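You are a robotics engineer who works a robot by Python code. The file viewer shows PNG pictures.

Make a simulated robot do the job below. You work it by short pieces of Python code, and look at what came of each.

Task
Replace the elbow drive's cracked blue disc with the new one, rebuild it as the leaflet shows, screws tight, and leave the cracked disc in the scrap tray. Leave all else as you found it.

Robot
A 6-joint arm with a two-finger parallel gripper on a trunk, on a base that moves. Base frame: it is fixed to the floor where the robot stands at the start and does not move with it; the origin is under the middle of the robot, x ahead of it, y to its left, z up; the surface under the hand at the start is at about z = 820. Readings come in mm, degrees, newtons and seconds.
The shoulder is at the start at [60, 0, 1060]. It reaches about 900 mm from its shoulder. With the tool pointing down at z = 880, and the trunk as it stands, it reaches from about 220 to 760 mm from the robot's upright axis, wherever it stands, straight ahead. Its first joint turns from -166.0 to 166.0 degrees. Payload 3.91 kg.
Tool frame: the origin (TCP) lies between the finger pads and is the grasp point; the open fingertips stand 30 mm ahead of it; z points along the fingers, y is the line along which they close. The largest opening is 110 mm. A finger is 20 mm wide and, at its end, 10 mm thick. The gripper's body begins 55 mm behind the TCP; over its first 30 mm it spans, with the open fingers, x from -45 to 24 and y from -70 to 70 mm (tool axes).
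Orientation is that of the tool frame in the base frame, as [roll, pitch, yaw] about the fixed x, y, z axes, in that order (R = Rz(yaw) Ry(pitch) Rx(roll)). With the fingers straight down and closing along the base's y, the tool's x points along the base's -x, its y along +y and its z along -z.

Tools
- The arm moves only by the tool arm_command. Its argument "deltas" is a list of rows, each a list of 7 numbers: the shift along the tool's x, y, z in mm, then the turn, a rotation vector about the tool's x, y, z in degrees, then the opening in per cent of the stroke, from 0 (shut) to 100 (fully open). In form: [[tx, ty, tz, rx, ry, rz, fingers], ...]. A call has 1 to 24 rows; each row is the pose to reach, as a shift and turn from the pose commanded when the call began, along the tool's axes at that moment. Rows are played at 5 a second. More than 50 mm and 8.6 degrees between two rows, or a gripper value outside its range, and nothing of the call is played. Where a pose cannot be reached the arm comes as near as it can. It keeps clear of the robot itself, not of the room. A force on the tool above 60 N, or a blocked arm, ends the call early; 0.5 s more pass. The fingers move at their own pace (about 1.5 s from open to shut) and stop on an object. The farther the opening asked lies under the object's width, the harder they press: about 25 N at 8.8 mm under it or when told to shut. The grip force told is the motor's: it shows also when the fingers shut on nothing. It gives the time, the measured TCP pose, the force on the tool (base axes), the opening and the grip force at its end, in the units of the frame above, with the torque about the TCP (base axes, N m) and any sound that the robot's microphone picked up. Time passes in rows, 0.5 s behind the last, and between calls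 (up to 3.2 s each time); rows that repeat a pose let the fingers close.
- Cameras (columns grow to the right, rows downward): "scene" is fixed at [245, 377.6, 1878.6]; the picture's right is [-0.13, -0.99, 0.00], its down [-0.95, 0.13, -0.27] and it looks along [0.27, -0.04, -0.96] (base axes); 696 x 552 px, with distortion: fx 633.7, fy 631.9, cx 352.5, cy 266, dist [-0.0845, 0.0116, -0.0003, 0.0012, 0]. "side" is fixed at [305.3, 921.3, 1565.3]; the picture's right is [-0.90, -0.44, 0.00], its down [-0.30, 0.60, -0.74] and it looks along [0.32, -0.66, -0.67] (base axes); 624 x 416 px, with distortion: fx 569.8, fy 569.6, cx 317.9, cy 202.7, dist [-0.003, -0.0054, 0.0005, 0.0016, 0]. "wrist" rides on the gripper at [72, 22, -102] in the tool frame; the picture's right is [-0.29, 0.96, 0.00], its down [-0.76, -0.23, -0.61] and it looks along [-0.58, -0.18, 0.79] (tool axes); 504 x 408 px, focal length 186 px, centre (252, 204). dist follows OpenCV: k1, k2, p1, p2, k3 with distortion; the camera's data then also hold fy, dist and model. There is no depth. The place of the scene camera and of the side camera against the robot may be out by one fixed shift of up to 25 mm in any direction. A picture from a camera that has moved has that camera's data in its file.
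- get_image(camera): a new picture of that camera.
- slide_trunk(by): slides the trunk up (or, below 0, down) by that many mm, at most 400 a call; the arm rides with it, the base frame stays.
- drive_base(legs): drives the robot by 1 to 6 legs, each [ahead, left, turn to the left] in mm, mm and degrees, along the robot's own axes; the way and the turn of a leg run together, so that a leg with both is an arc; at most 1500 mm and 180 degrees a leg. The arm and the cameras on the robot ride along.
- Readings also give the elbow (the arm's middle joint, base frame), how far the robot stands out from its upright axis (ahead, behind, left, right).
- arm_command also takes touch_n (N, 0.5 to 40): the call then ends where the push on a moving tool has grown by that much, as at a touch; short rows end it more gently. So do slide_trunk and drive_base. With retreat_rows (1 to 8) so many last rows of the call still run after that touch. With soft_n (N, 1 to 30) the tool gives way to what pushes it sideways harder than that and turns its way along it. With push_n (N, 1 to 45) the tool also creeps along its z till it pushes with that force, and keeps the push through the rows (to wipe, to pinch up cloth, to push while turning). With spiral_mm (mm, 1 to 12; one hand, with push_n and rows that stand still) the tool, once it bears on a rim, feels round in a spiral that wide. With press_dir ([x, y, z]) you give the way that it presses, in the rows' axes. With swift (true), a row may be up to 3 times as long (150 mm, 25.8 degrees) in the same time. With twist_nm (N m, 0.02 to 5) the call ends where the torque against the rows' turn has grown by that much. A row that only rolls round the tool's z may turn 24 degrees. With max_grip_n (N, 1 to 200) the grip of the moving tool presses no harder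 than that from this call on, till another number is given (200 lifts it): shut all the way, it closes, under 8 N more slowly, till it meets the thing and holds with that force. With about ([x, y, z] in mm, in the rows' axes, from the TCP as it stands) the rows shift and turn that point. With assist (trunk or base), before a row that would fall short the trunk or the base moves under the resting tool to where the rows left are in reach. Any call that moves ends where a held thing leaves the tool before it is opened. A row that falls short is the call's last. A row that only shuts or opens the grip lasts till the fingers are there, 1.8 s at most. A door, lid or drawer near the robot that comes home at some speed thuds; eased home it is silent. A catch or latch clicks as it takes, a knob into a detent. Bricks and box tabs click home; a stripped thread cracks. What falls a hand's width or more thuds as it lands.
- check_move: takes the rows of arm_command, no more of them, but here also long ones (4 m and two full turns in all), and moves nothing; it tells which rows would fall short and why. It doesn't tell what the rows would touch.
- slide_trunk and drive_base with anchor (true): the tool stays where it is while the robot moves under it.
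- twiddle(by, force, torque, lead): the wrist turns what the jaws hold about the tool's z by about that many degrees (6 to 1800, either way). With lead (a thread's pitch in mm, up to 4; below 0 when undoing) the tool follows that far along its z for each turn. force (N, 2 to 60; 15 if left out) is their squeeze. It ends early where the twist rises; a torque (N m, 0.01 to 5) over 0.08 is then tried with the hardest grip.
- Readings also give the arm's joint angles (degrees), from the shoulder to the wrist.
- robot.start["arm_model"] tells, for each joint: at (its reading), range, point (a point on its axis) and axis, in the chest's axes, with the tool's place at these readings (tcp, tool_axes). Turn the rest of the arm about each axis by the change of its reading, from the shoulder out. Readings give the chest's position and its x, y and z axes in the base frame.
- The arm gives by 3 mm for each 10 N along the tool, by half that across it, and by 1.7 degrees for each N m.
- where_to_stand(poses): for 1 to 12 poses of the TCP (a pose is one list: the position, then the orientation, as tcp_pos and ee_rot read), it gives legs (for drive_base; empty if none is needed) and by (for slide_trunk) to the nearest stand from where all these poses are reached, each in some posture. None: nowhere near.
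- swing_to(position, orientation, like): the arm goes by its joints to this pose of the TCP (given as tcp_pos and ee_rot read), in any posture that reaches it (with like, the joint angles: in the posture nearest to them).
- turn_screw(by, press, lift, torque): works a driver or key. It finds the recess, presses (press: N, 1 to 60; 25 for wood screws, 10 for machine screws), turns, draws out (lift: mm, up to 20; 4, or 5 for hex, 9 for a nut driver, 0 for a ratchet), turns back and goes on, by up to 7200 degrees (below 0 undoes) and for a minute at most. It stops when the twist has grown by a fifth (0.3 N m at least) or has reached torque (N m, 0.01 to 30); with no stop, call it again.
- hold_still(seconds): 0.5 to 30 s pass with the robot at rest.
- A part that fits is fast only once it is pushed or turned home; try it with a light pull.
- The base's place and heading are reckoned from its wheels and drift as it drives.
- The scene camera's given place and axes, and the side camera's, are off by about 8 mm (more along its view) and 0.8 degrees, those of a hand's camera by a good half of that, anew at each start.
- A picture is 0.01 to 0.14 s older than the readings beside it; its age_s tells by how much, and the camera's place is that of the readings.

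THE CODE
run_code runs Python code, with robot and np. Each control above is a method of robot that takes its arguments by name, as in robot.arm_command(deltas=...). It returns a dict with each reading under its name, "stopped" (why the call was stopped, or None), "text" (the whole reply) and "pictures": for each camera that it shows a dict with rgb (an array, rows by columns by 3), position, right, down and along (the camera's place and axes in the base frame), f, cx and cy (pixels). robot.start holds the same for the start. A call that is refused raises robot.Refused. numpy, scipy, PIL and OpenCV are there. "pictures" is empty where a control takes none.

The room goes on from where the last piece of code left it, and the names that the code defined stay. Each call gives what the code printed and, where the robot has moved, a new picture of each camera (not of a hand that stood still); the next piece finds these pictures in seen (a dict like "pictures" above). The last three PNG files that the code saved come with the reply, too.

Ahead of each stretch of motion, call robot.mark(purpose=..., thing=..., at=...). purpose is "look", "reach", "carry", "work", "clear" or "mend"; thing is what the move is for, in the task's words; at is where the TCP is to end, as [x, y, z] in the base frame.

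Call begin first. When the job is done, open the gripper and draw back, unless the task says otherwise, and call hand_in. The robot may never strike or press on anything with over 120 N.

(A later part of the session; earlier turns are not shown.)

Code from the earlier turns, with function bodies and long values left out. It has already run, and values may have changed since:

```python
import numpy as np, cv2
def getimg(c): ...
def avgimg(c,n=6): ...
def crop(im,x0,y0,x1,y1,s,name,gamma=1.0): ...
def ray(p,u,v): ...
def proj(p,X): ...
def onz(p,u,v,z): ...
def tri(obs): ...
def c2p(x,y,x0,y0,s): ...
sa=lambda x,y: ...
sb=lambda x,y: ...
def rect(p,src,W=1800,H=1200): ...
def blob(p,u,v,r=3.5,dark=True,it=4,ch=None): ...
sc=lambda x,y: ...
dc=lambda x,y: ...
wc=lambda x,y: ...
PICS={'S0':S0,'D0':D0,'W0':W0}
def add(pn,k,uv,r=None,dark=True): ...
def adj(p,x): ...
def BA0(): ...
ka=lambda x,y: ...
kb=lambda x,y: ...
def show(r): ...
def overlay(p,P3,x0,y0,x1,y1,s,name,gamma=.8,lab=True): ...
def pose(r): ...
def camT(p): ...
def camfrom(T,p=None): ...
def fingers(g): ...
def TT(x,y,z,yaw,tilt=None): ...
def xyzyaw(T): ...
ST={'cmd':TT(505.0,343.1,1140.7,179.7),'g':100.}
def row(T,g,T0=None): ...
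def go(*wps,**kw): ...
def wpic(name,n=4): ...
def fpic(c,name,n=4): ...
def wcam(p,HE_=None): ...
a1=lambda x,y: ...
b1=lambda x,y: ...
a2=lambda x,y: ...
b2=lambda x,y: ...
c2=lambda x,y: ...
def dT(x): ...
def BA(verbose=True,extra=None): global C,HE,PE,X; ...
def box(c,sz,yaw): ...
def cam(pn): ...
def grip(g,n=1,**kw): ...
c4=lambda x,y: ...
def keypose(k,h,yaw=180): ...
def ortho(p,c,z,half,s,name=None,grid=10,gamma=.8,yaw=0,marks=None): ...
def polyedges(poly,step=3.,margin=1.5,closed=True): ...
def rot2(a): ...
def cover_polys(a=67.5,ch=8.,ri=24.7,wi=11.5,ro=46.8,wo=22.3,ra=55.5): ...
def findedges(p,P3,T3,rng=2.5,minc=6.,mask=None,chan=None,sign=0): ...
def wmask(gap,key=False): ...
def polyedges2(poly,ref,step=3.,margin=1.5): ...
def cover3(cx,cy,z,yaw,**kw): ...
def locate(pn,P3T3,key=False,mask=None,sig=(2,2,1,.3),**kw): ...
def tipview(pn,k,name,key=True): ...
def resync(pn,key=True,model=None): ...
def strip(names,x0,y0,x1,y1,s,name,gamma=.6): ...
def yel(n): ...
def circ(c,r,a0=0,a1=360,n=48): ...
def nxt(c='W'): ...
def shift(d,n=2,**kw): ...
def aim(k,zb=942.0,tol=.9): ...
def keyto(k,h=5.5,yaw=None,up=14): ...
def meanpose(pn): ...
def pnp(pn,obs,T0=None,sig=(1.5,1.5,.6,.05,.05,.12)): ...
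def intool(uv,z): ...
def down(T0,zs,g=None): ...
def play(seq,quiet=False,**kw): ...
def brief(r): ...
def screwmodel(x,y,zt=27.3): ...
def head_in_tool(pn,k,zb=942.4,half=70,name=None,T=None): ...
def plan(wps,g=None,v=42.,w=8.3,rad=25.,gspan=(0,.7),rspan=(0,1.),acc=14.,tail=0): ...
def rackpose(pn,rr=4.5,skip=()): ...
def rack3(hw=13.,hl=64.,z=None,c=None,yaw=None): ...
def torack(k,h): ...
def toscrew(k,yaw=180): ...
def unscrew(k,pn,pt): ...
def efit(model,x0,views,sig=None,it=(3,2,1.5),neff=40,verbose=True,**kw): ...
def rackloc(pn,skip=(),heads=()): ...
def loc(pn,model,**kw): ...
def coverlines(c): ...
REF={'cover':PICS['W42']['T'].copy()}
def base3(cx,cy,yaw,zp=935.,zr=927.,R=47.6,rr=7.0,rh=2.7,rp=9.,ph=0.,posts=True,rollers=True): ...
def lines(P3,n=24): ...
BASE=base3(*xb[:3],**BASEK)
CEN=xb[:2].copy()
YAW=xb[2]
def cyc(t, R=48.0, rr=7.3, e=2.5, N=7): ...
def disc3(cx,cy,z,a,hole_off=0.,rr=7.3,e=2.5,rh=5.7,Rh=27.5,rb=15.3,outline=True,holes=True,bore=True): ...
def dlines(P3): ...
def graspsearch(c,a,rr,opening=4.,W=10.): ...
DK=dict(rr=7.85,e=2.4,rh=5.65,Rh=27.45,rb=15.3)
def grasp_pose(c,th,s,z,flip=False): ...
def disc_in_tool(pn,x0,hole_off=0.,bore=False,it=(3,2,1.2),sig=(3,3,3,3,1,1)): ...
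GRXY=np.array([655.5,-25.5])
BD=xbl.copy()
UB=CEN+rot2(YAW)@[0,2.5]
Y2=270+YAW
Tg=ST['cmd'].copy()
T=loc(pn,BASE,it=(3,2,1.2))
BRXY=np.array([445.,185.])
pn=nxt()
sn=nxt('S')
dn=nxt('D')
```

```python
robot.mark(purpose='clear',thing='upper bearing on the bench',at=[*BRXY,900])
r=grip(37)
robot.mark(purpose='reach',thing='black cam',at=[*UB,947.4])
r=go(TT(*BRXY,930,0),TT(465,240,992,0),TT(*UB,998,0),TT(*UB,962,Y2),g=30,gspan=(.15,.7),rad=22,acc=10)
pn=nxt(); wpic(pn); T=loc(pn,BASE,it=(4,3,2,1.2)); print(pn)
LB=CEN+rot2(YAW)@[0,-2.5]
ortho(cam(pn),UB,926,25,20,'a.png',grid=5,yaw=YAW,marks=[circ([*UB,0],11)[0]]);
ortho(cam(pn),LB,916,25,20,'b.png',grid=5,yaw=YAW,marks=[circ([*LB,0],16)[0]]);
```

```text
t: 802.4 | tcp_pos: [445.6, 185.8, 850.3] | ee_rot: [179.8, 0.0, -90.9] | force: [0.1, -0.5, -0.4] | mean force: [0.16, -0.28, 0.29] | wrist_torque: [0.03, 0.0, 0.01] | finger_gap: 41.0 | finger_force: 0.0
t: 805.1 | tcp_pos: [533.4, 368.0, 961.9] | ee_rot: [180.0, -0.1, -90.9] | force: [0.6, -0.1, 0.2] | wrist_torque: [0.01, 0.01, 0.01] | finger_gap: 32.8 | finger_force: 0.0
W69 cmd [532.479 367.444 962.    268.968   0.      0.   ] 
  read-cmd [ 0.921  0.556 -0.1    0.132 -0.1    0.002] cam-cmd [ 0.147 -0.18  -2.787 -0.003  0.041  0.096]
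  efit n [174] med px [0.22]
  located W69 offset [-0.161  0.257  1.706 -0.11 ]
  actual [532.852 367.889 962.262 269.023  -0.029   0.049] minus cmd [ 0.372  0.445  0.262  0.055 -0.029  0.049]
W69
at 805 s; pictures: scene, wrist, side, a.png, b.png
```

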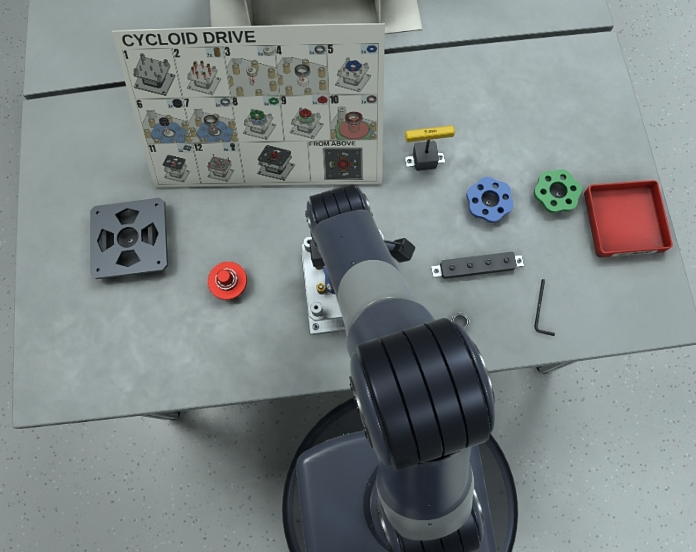

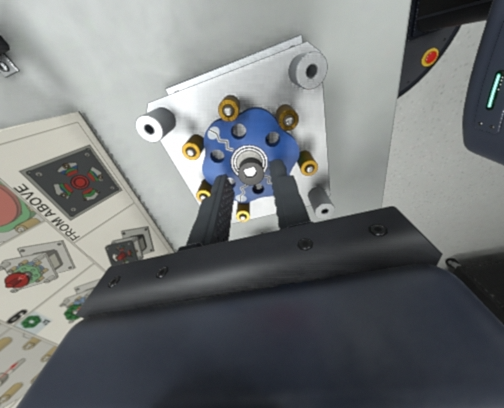

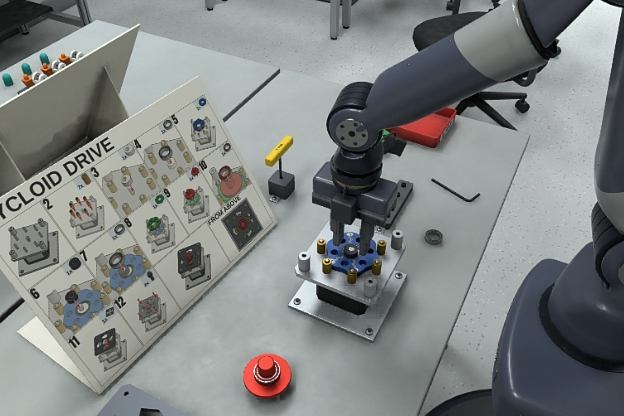

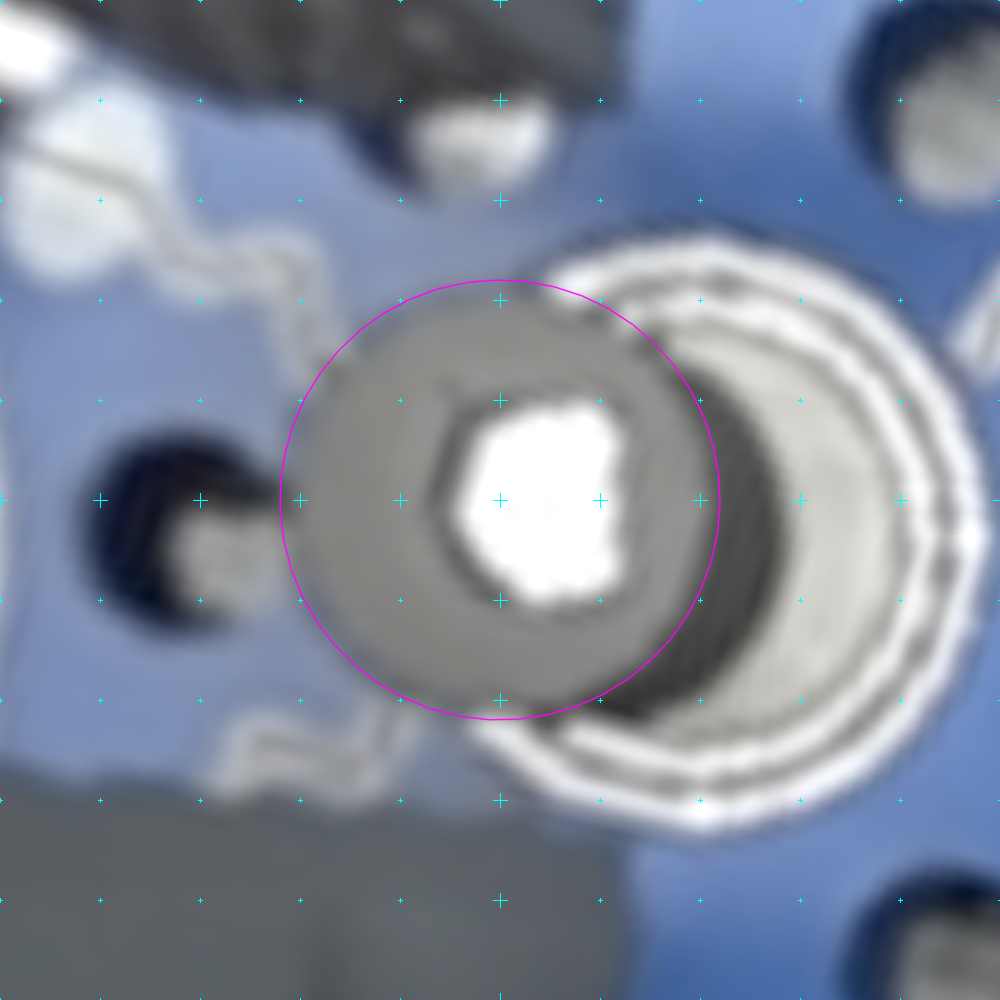

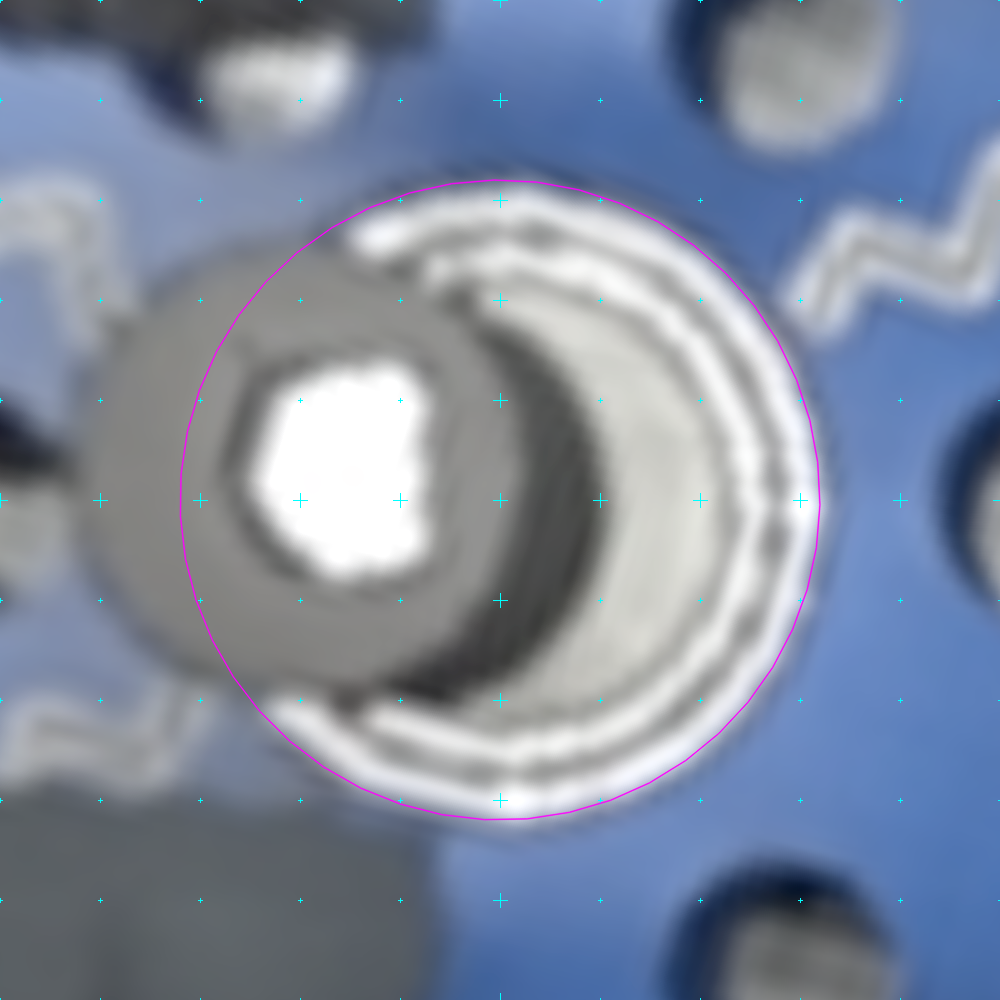

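```python
Tg=ST['cmd'].copy(); Tg[2,3]=947.5; Tg[:2,3]+=[-.3,-.1]
r=play(plan([Tg],acc=5,g=26))
pn=nxt(); wpic(pn); T=loc(pn,BASE,it=(3,2,1.2)); e=(np.linalg.inv(T)@np.r_[UB,921,1])[:3]; print(pn,'cam in tool',e); REF['campre']=pn
if abs(e[1])<.5:
    r=grip(0,2)
    pn=nxt(); wpic(pn); T=loc(pn,BASE,it=(3,2,1.2)); REF['cam']=T.copy(); REF['campic']=pn
    strip([REF['campre'],pn],215,145,285,210,12,'a.png',.8)
```

```text
t: 806.0 | tcp_pos: [530.8, 368.4, 948.0] | ee_rot: [180.0, -0.1, -90.9] | force: [0.1, 0.4, 0.6] | wrist_torque: [0.01, 0.0, 0.0] | finger_gap: 28.7 | finger_force: 0.1
W70 cmd [532.179 367.344 947.5   268.968   0.      0.   ] 
  read-cmd [-1.379  1.056  0.5    0.132 -0.1    0.002] cam-cmd [-1.245 -0.493 -0.026 -0.078  0.051 -0.025]
  efit n [147] med px [0.19]
  located W70 offset [ 1.015 -0.693  1.277 -0.059]
  actual [531.882 366.933 949.015 269.036  -0.024  -0.012] minus cmd [-0.297 -0.412  1.515  0.068 -0.024 -0.012]
W70 cam in tool [-0.533 -0.583 28.015]
at 806 s; pictures: scene, wrist, side
```

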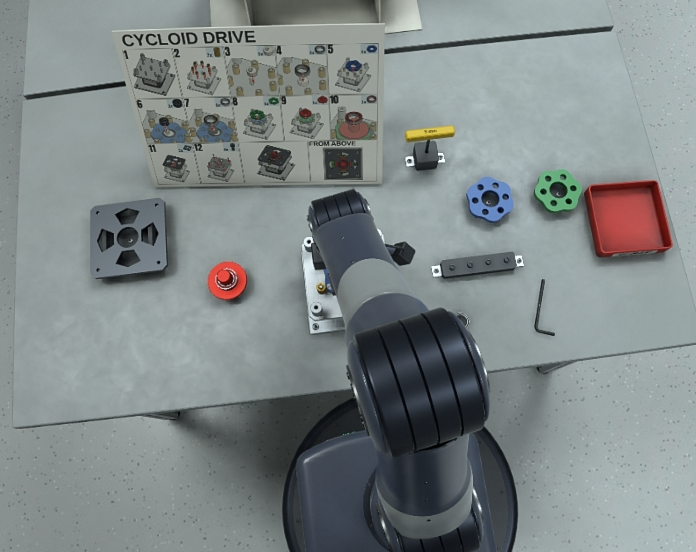

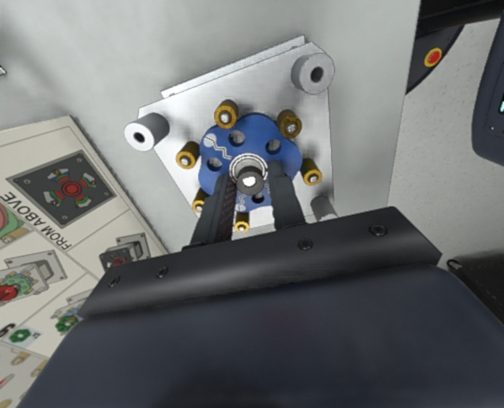

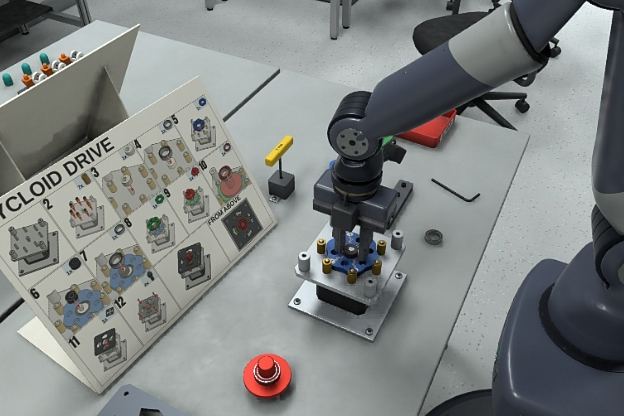

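```python
Tg=ST['cmd'].copy(); Tg[:3,3]+=[.25,.0,-.6]
r=play([(Tg,26.)])
pn=nxt(); wpic(pn); T=loc(pn,BASE,it=(3,2,1.2)); e=(np.linalg.inv(T)@np.r_[UB,921,1])[:3]; print(pn,'cam in tool',e); REF['campre']=pn
if abs(e[1])<.55:
    r=grip(0,2)
    pn=nxt(); wpic(pn); T=loc(pn,BASE,it=(3,2,1.2)); REF['cam']=T.copy(); REF['campic']=pn
    strip([REF['campre'],pn],215,145,285,210,12,'a.png',.8)
```

```text
t: 806.4 | tcp_pos: [530.6, 368.0, 945.9] | ee_rot: [180.0, -0.2, -90.9] | force: [0.1, -0.6, 0.2] | wrist_torque: [0.03, 0.01, 0.0] | finger_gap: 28.7 | finger_force: 0.1
W71 cmd [532.429 367.344 946.9   268.968   0.      0.   ] 
  read-cmd [-1.829  0.656 -1.     0.132 -0.2    0.003] cam-cmd [-0.493 -0.338  0.366 -0.161  0.045 -0.024]
  efit n [147] med px [0.23]
  located W71 offset [ 0.47  -0.325  1.759  0.028]
  actual [531.738 367.179 948.342 269.082  -0.077  -0.01 ] minus cmd [-0.691 -0.166  1.442  0.114 -0.077 -0.01 ]
W71 cam in tool [-0.314 -0.731 27.342]
at 806 s; pictures: scene, wrist, side
```

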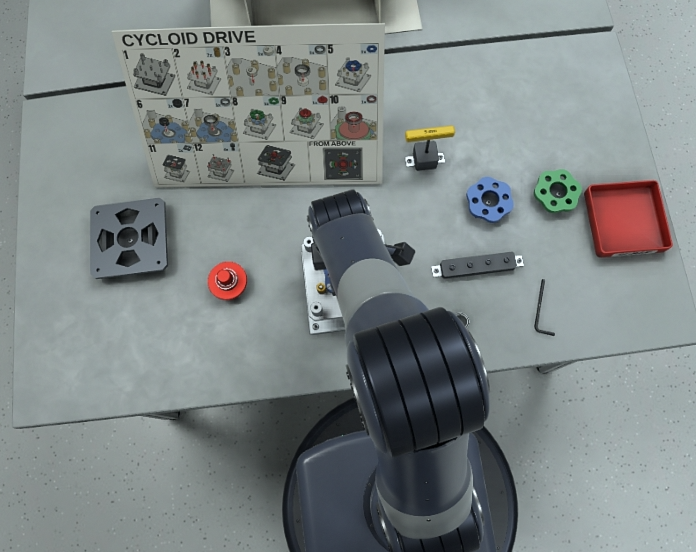

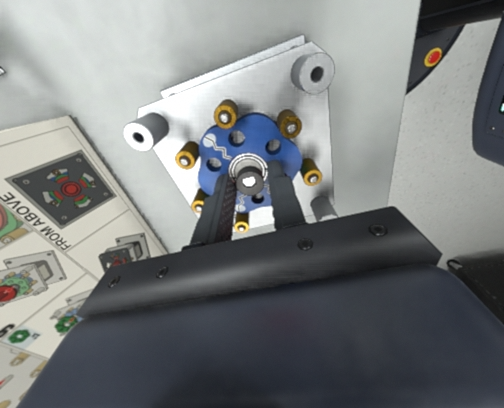

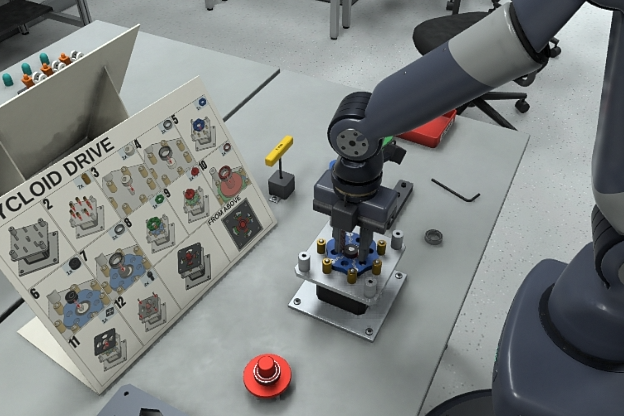

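```python
Tg=ST['cmd'].copy(); Tg[:3,3]+=[.45,.05,0]
r=play([(Tg,26.)])
pn=nxt(); wpic(pn); T=loc(pn,BASE,it=(3,2,1.2)); e=(np.linalg.inv(T)@np.r_[UB,921,1])[:3]; print(pn,'cam in tool',e); REF['campre']=pn
if abs(e[1])<.7:
    r=grip(0,2)
    pn=nxt(); wpic(pn); T=loc(pn,BASE,it=(3,2,1.2)); REF['cam']=T.copy(); REF['campic']=pn
    strip([REF['campre'],pn],215,145,285,210,12,'a.png',.8)
```

```text
t: 806.9 | tcp_pos: [531.0, 367.6, 945.5] | ee_rot: [180.0, -0.1, -90.9] | force: [0.4, 0.2, -0.5] | wrist_torque: [0.03, -0.04, 0.01] | finger_gap: 28.7 | finger_force: 0.1
W72 cmd [532.879 367.394 946.9   268.968   0.      0.   ] 
  read-cmd [-1.879  0.206 -1.4    0.132 -0.1    0.002] cam-cmd [-0.552 -0.877 -0.028 -0.154  0.05  -0.024]
  efit n [150] med px [0.21]
  located W72 offset [ 0.596  0.385  1.615 -0.019]
  actual [532.26  367.444 947.801 269.038  -0.025  -0.011] minus cmd [-0.619  0.049  0.901  0.069 -0.025 -0.011]
W72 cam in tool [-0.016 -0.214 26.801]
t: 807.9 | tcp_pos: [531.9, 367.9, 947.8] | ee_rot: [180.0, -0.2, -90.9] | force: [0.4, -0.7, -0.2] | mean force: [-0.19, 0.58, -0.01] | wrist_torque: [0.0, -0.01, -0.01] | finger_gap: 20.5 | finger_force: 25.5
W73 cmd [532.879 367.394 946.9   268.968   0.      0.   ] 
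  read-cmd [-0.979  0.506  0.9    0.132 -0.2    0.003] cam-cmd [-0.158 -0.406 -0.266 -0.113 -0.032  0.063]
  efit n [151] med px [0.21]
  located W73 offset [ 0.49  -0.098  0.495 -0.054]
  actual [532.801 367.346 947.712 269.024  -0.116   0.033] minus cmd [-0.078 -0.048  0.812  0.055 -0.116  0.033]
at 808 s; pictures: scene, wrist, side, a.png
```

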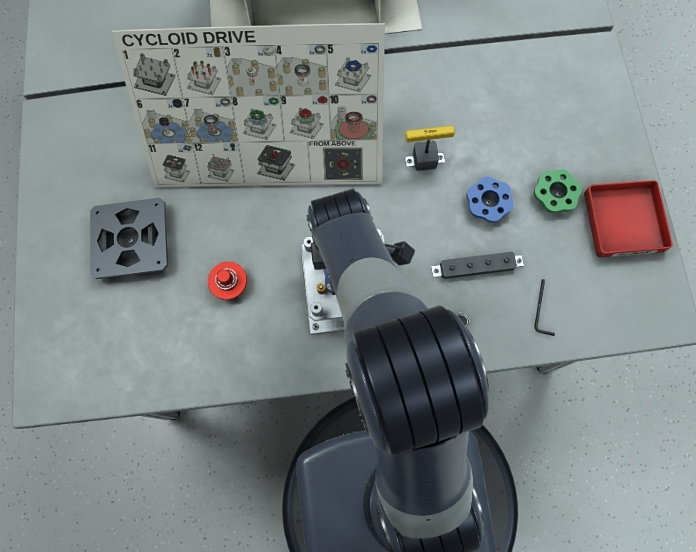

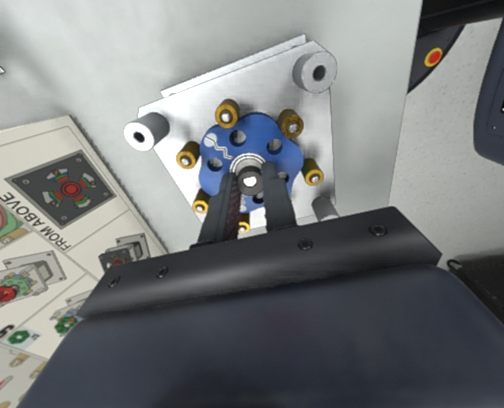

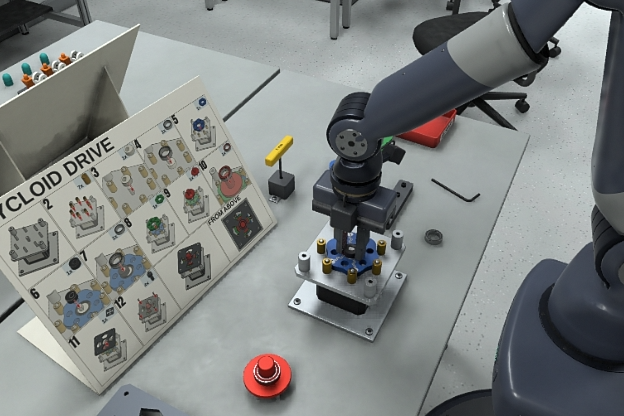

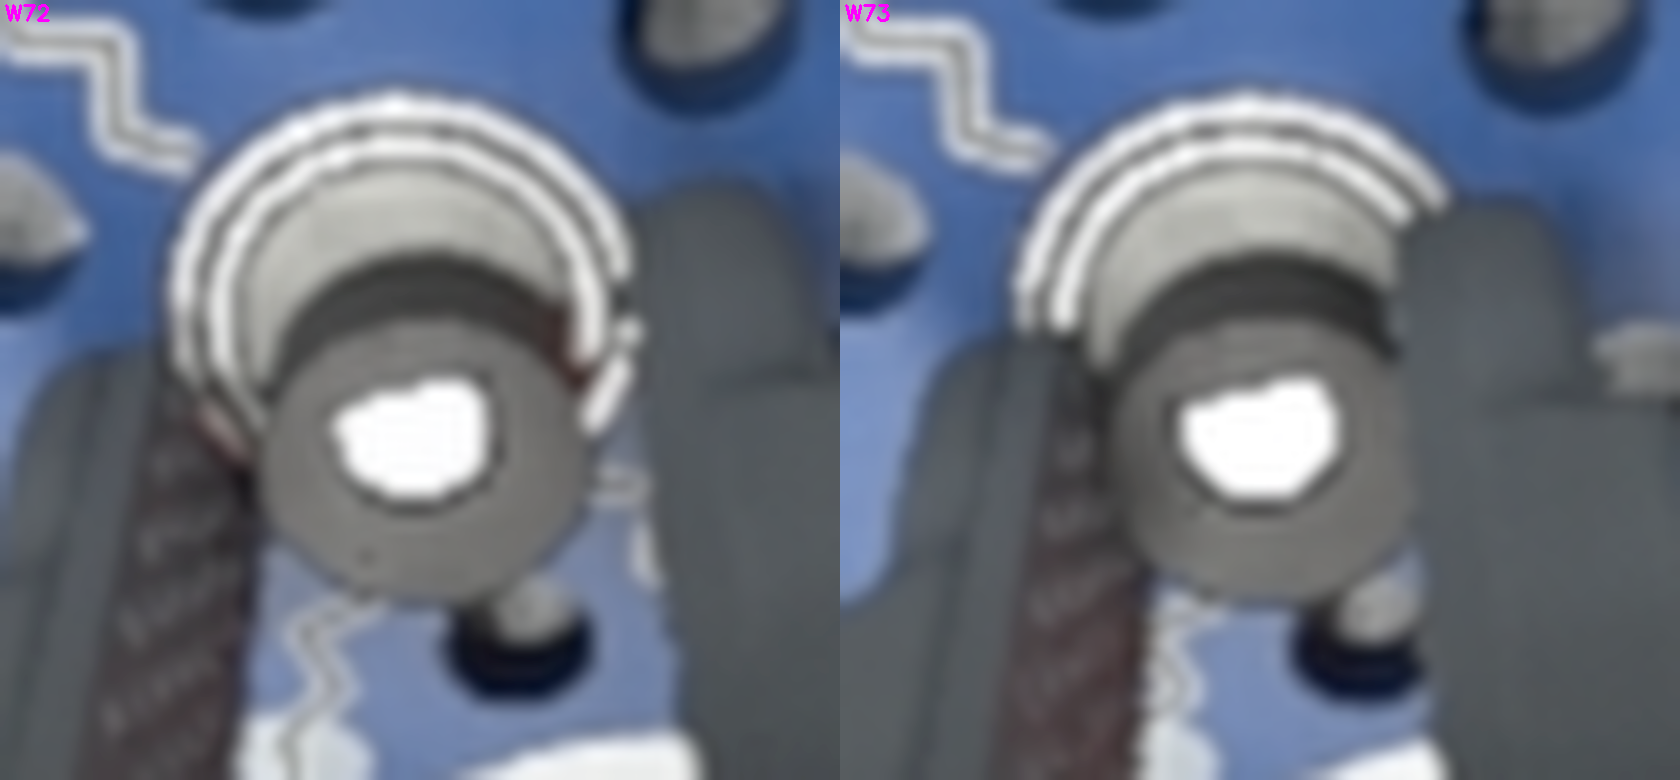

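```python
CMXY=np.array([445.,120.])
robot.mark(purpose='carry',thing='black cam to the bench',at=[*CMXY,851])
r=play(down(ST['cmd'],[948.2,950,952.5,955.5,959,963]),touch_n=8)
pn=nxt(); wpic(pn); T=loc(pn,BASE,it=(3,2,1.2)); REF['camup']=pn
strip([REF['campic'],pn],215,140,285,210,12,'a.png',.8)
if not r['stopped'] and r['finger_gap']>19:
    r=go(TT(*ST['cmd'][:2,3],1000,0),TT(465,215,990,0),TT(*CMXY,925,0),TT(*CMXY,860,Y2),rad=22,acc=9,v=38)
    r=play(down(ST['cmd'],[857,854.5,852.5,850.5,848.5,846.5,845]),touch_n=3.5)
    print(xyzyaw(ST['cmd'])); REF['camrest']=ST['cmd'].copy()
    pn=nxt(); wpic(pn); REF['camrestpic']=pn; sn=nxt('S'); fpic('scene',sn,8); dn=nxt('D'); fpic('side',dn,8); print(pn,sn,dn)
    strip([REF['campic'],pn],215,145,285,210,12,'b.png',.8); ortho(cam(sn),CEN,916,55,10,'c.png',yaw=YAW)
```

```text
t: 809.5 | tcp_pos: [531.4, 368.2, 963.6] | ee_rot: [180.0, -0.2, -90.9] | force: [-0.3, 0.0, 0.6] | wrist_torque: [0.02, 0.0, -0.01] | finger_gap: 20.5 | finger_force: 25.2
W74 cmd [532.879 367.394 963.    268.968   0.      0.   ] 
  read-cmd [-1.479  0.806  0.6    0.132 -0.2    0.003] cam-cmd [-1.5    1.48   1.307 -0.049  0.001 -0.014]
  efit n [171] med px [0.21]
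  located W74 offset [ 0.658 -1.204 -1.007 -0.148]
  actual [532.048 367.333 962.946 268.961  -0.099  -0.005] minus cmd [-0.831 -0.061 -0.054 -0.007 -0.099 -0.005]
t: 812.8 | tcp_pos: [444.8, 121.0, 858.6] | ee_rot: [180.0, -0.2, -90.9] | force: [-0.8, 0.4, -0.1] | wrist_torque: [0.03, -0.03, 0.01] | finger_gap: 20.5 | finger_force: 25.3
t: 814.5 | tcp_pos: [444.2, 120.8, 849.9] | ee_rot: [180.0, -0.2, -90.9] | force: [0.6, -0.5, 2.1] | wrist_torque: [0.0, 0.02, -0.01] | finger_gap: 20.5 | finger_force: 25.2 | stopped in row 6: the force on the tool changed by as much as was asked; the commanded pose now lies on the row's line, as far along as the tool got
[445.    120.    849.9   268.968   0.      0.   ]
W75 cmd [445.    120.    849.9   268.968   0.      0.   ] 
  read-cmd [-0.8    0.8    0.     0.132 -0.2    0.003] cam-cmd [-1.099 -1.774  0.778 -0.05  -0.026 -0.025]
W75 S76 D77
at 815 s; pictures: scene, wrist, side, a.png, b.png, c.png
```

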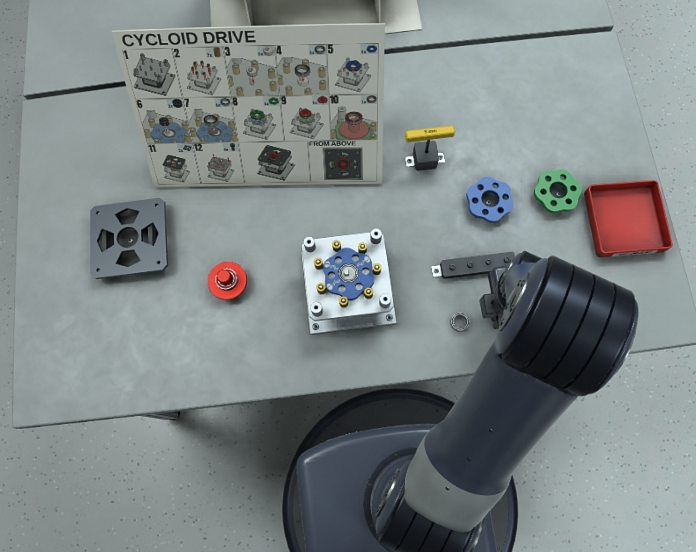

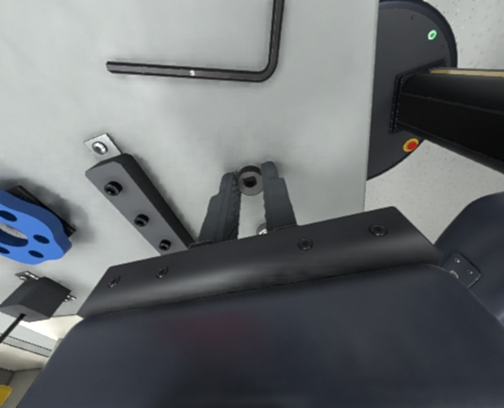

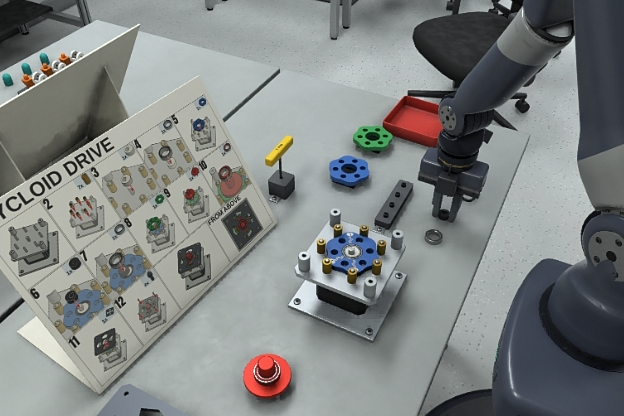

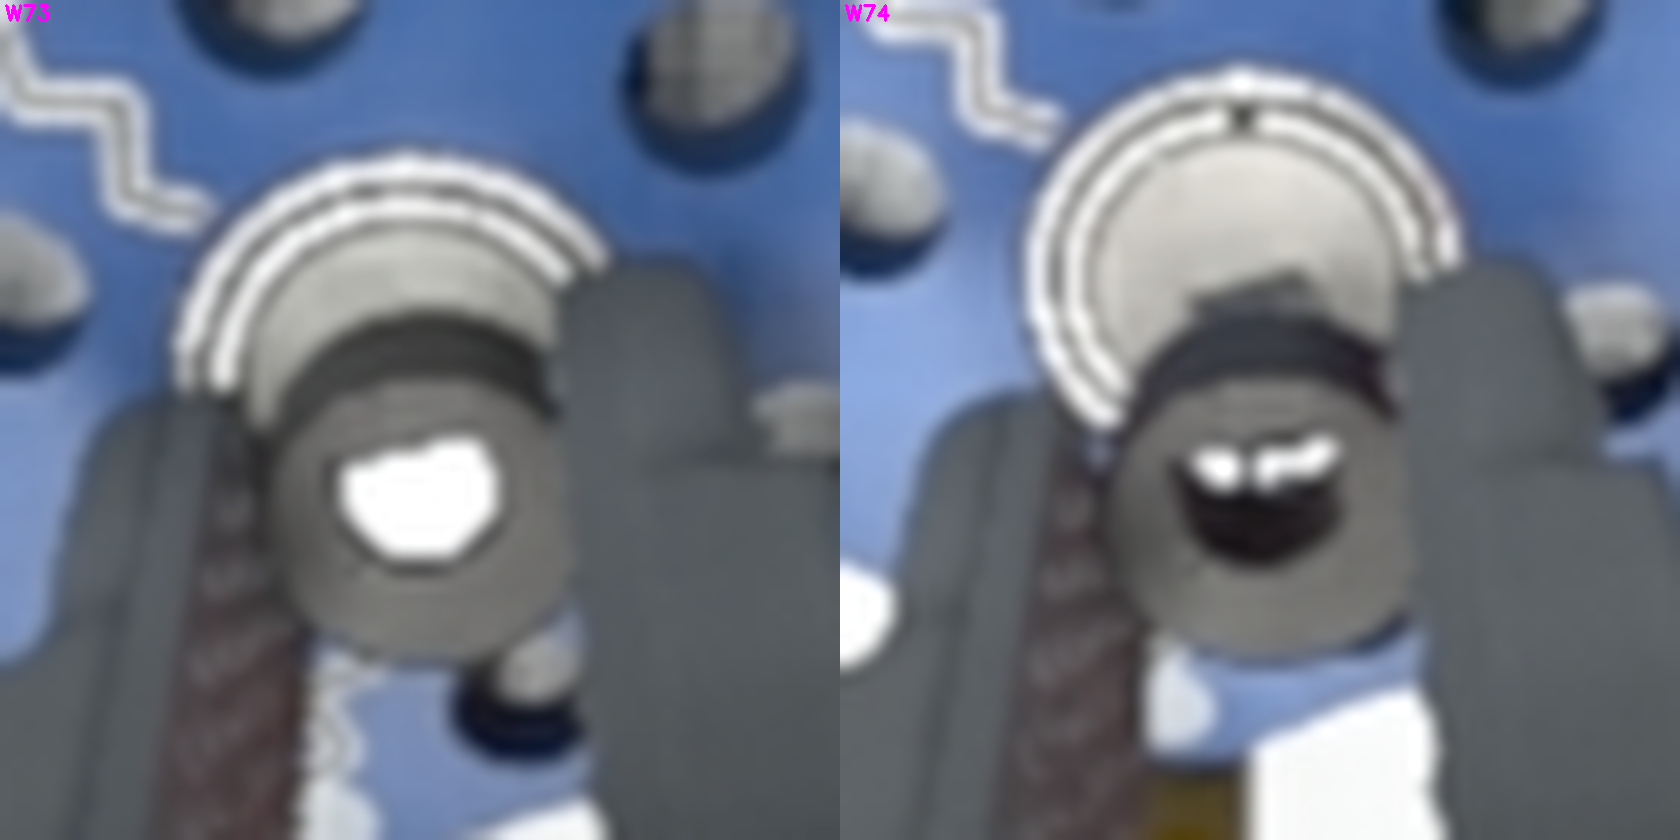

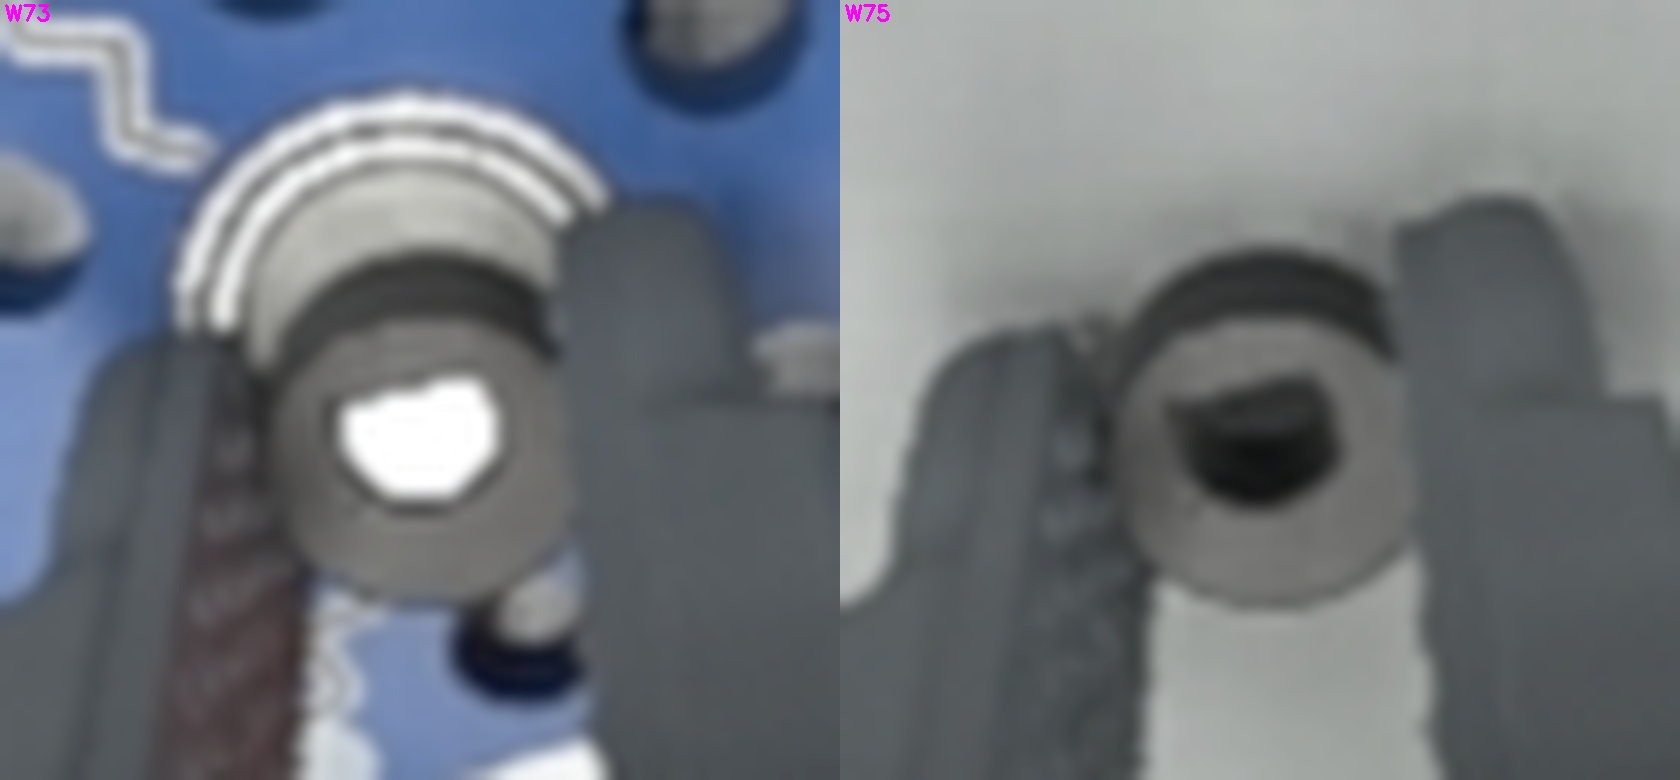

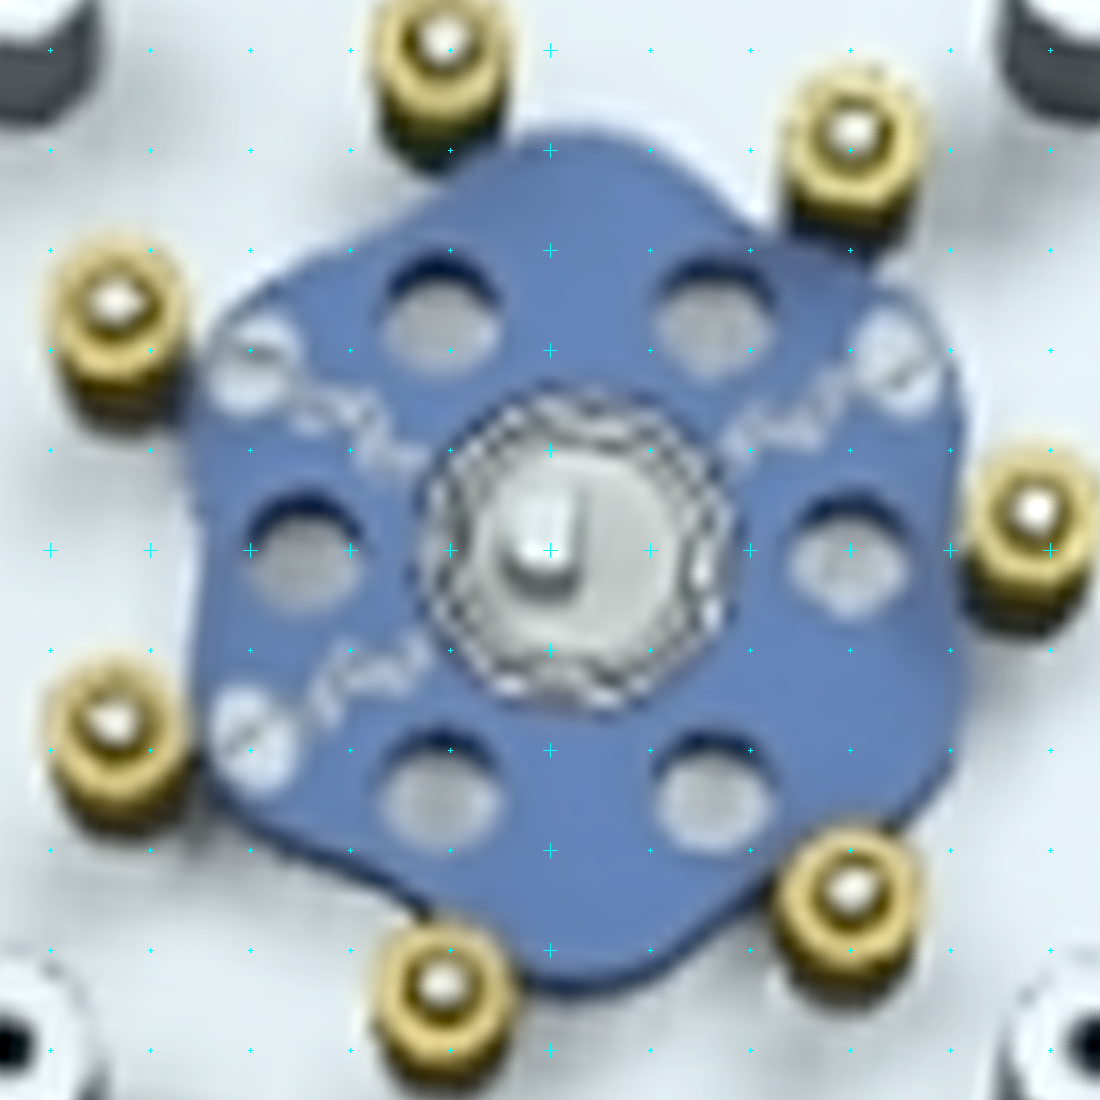

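```python
robot.mark(purpose='clear',thing='black cam on the bench',at=[*CMXY,900])
r=grip(28)
BG=grasp_pose(BD,179.0,6.8,938); print(xyzyaw(BG))
robot.mark(purpose='reach',thing='cracked blue disc',at=list(BG[:3,3]))
Th=BG.copy(); Th[2,3]=964
r=go(TT(*CMXY,930,0),TT(465,215,992,0),TT(*BG[:2,3],998,0),Th,g=84.5,gspan=(.1,.65),rad=22,acc=10)
pn=nxt(); wpic(pn); T=loc(pn,BASE,it=(4,3,2,1.2)); print(pn,'error in tool',(np.linalg.inv(T)@BG@[0,0,27,1])[:3]); REF['bluehover']=pn
xx=efit(lambda x:disc3(x[0],x[1],916,x[2],hole_off=30,bore=False,**DK),BD[[0,1,3]],[(cam(pn),wmask(93))],it=(2,1.5,1)); print(xx,xx-BD[[0,1,3]])
fp={'f%d'%s:np.array([(BG@[x,s*y,30,1])[:3]*[1,1,0]+[0,0,927.7] for x,y in[(10,42.6),(10,56.5),(-10,56.5),(-10,42.6),(10,42.6)]]) for s in(1,-1)}
overlay(cam(pn),{**dlines(disc3(xx[0],xx[1],916,xx[2],hole_off=30,**DK)[0]),**fp},160,85,350,235,9,'a.png',.8)
```

```text
t: 815.1 | tcp_pos: [443.0, 120.3, 849.9] | ee_rot: [179.9, -0.2, -90.9] | force: [0.8, -0.1, 0.1] | mean force: [-0.03, 0.15, 0.65] | wrist_torque: [0.01, 0.0, -0.01] | finger_gap: 30.3 | finger_force: 0.0
[532.242 355.417 938.    269.      0.      0.   ]
t: 818.0 | tcp_pos: [532.9, 355.7, 966.3] | ee_rot: [179.9, 0.0, -90.9] | force: [0.0, 0.1, -0.8] | wrist_torque: [0.02, -0.02, 0.0] | finger_gap: 93.2 | finger_force: 0.1
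W78 cmd [532.242 355.417 964.    269.      0.      0.   ] 
  read-cmd [0.658 0.283 2.3   0.1   0.002 0.1  ] cam-cmd [ 0.779  0.68   1.05  -0.179  0.149  0.088]
  efit n [193] med px [0.23]
  located W78 offset [ 0.02   0.201  1.252 -0.034]
  actual [532.98  356.099 966.927 269.026   0.075   0.094] minus cmd [0.739 0.682 2.927 0.026 0.075 0.094]
W78 error in tool [ 0.767  0.634 55.927]
  efit n [255] med px [0.17]
[532.283 362.07   -0.939] [-0.077 -0.145  0.043]
at 818 s; pictures: scene, wrist, side, a.png
```

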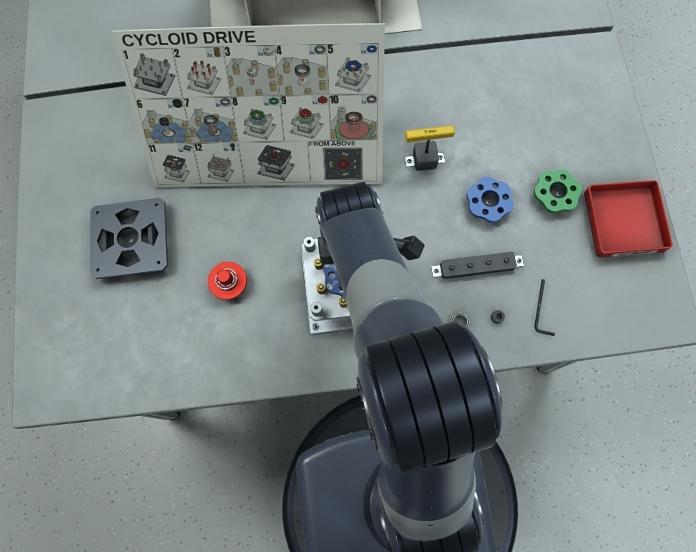

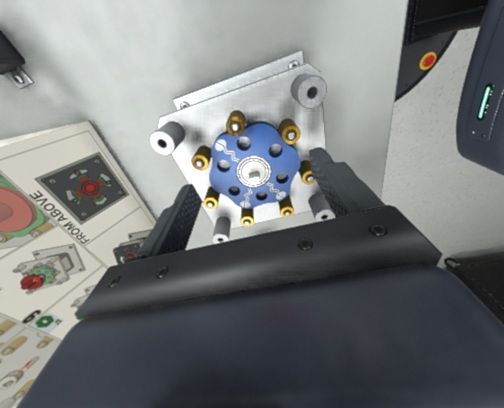

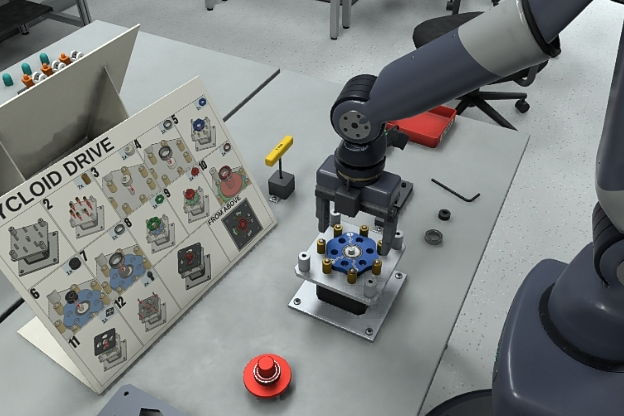

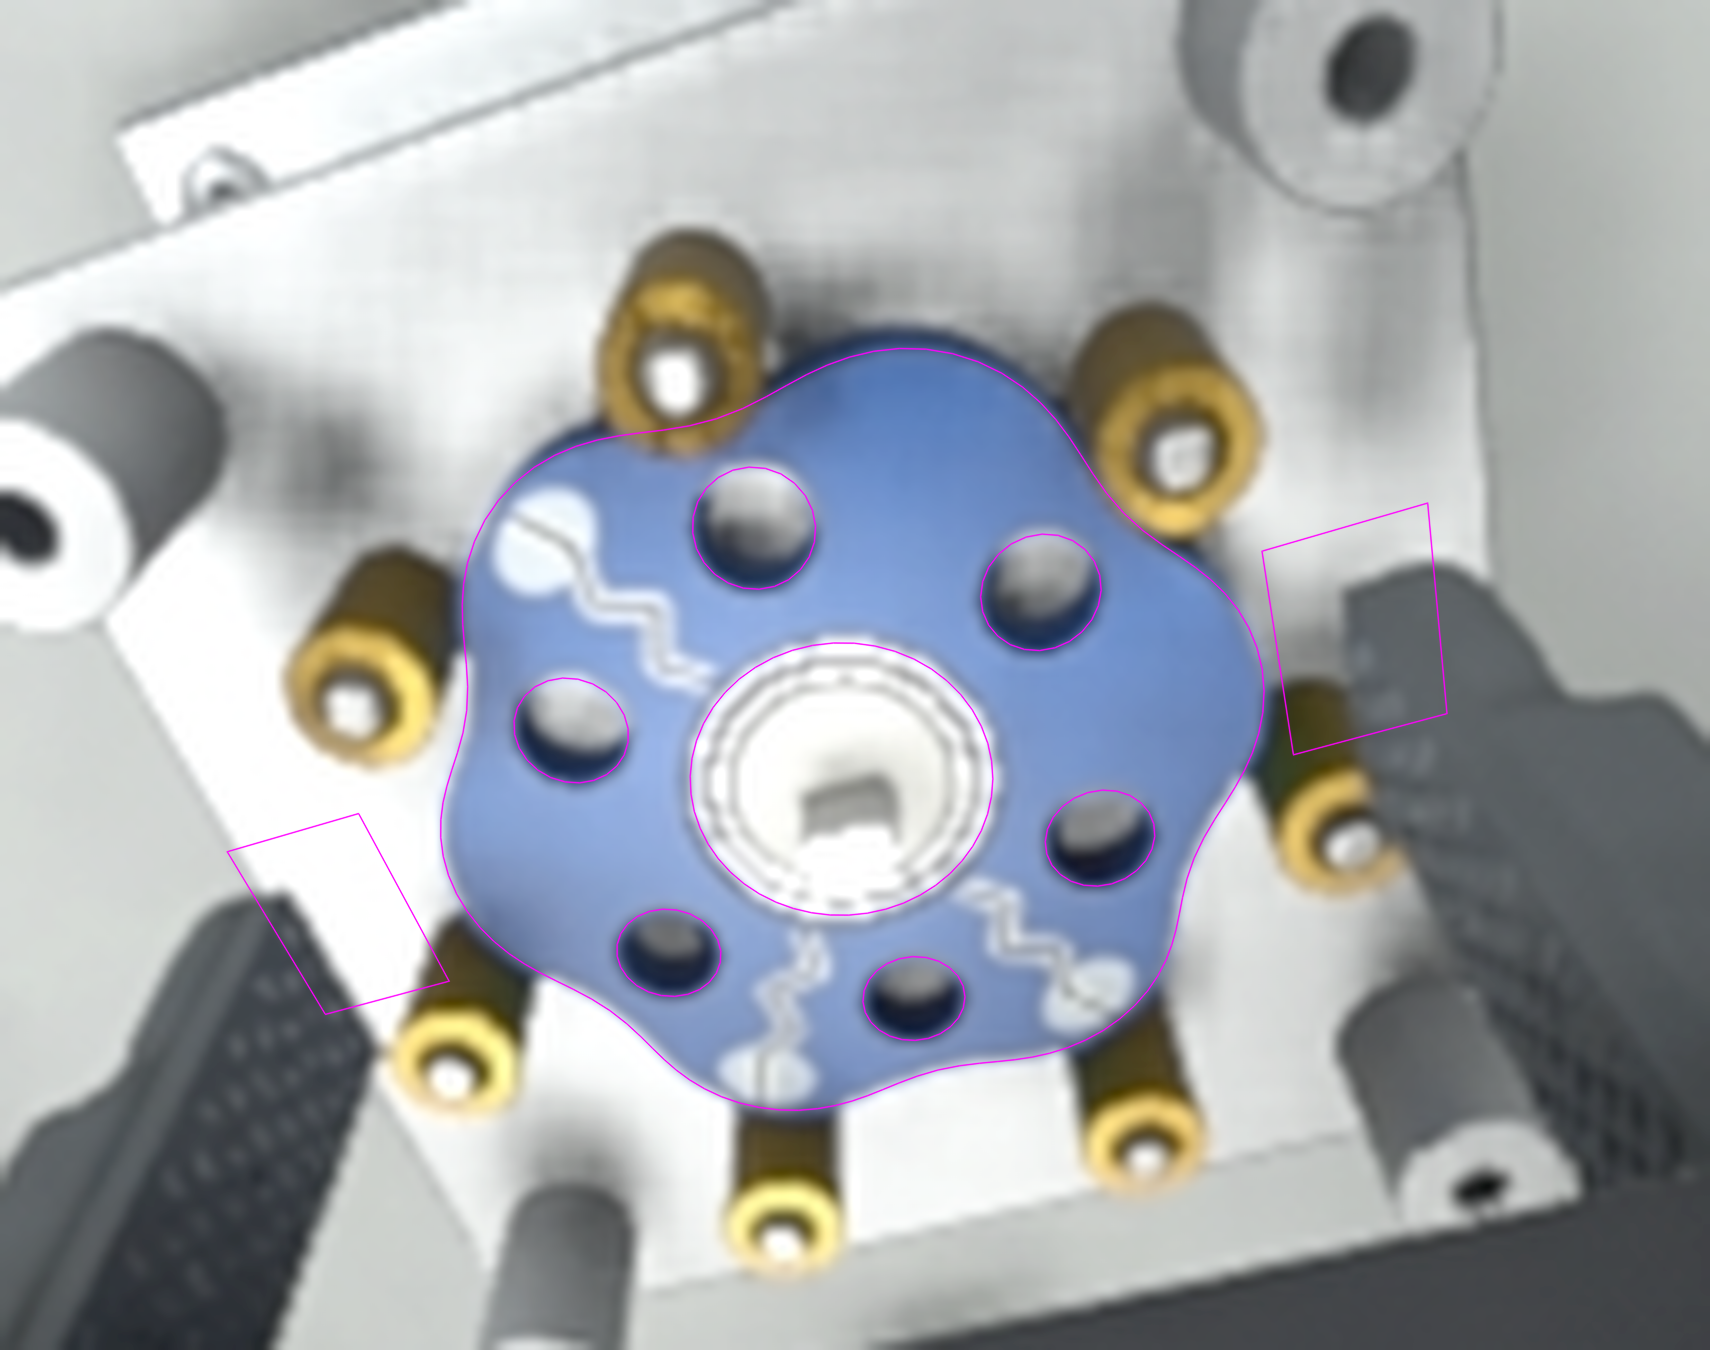

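```python
ST['cmd'][2,3]+=2.2
Tg=ST['cmd'].copy(); Tg[:2,3]+=[-.15,-.2]
r=play(down(Tg,[963.5,959.5,955,950,945,941,939,938]),touch_n=5)
pn=nxt(); wpic(pn); T=loc(pn,BASE,it=(3,2,1.2)); e=(np.linalg.inv(T)@BG@[0,0,27,1])[:3]; print(pn,'error in tool',e)
if not r['stopped'] and abs(e[1])<1.0 and abs(e[0])<1.3:
    r=grip(0,2)
    pn=nxt(); wpic(pn); T=loc(pn,BASE,it=(3,2,1.2)); REF['blue']=T.copy(); REF['bluepic']=pn
    xtb,_=disc_in_tool(pn,[-6.8,0,22,-1-269+180+180,0,0],hole_off=30); REF['bluet']=xtb
```

```text
t: 820.1 | tcp_pos: [531.3, 355.8, 936.7] | ee_rot: [179.9, 0.0, -90.9] | force: [-0.6, 0.7, -0.3] | wrist_torque: [-0.02, 0.0, -0.01] | finger_gap: 93.2 | finger_force: 0.0
W79 cmd [532.092 355.217 938.    269.      0.      0.   ] 
  read-cmd [-0.792  0.583 -1.3    0.1    0.002  0.1  ] cam-cmd [ 1.376  0.213 -2.632 -0.129  0.1    0.138]
  efit n [124] med px [0.21]
  located W79 offset [-0.664 -0.096  1.286 -0.091]
  actual [531.72  355.519 937.32  268.995   0.051   0.119] minus cmd [-0.371  0.302 -0.68  -0.005  0.051  0.119]
W79 error in tool [ 0.115 -0.578 26.319]
t: 821.4 | tcp_pos: [531.4, 356.0, 936.9] | ee_rot: [179.9, 0.0, -90.9] | force: [0.4, 0.4, 2.2] | mean force: [-0.27, -0.26, 0.84] | wrist_torque: [0.05, -0.06, 0.01] | finger_gap: 84.2 | finger_force: 24.8
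W80 cmd [532.092 355.217 938.    269.      0.      0.   ] 
  read-cmd [-0.692  0.783 -1.1    0.1    0.002  0.1  ] cam-cmd [ 1.488  0.434 -2.407 -0.125  0.054  0.185]
  efit n [109] med px [0.27]
  located W80 offset [-0.322  0.262  0.956 -0.169]
  actual [532.168 356.088 937.202 268.919   0.028   0.143] minus cmd [ 0.076  0.871 -0.798 -0.081  0.028  0.143]
  efit n [222] med px [0.19]
  disc in tool [-6.566  0.312 21.213 90.048  0.249  0.269]
at 821 s; pictures: scene, wrist, side
```

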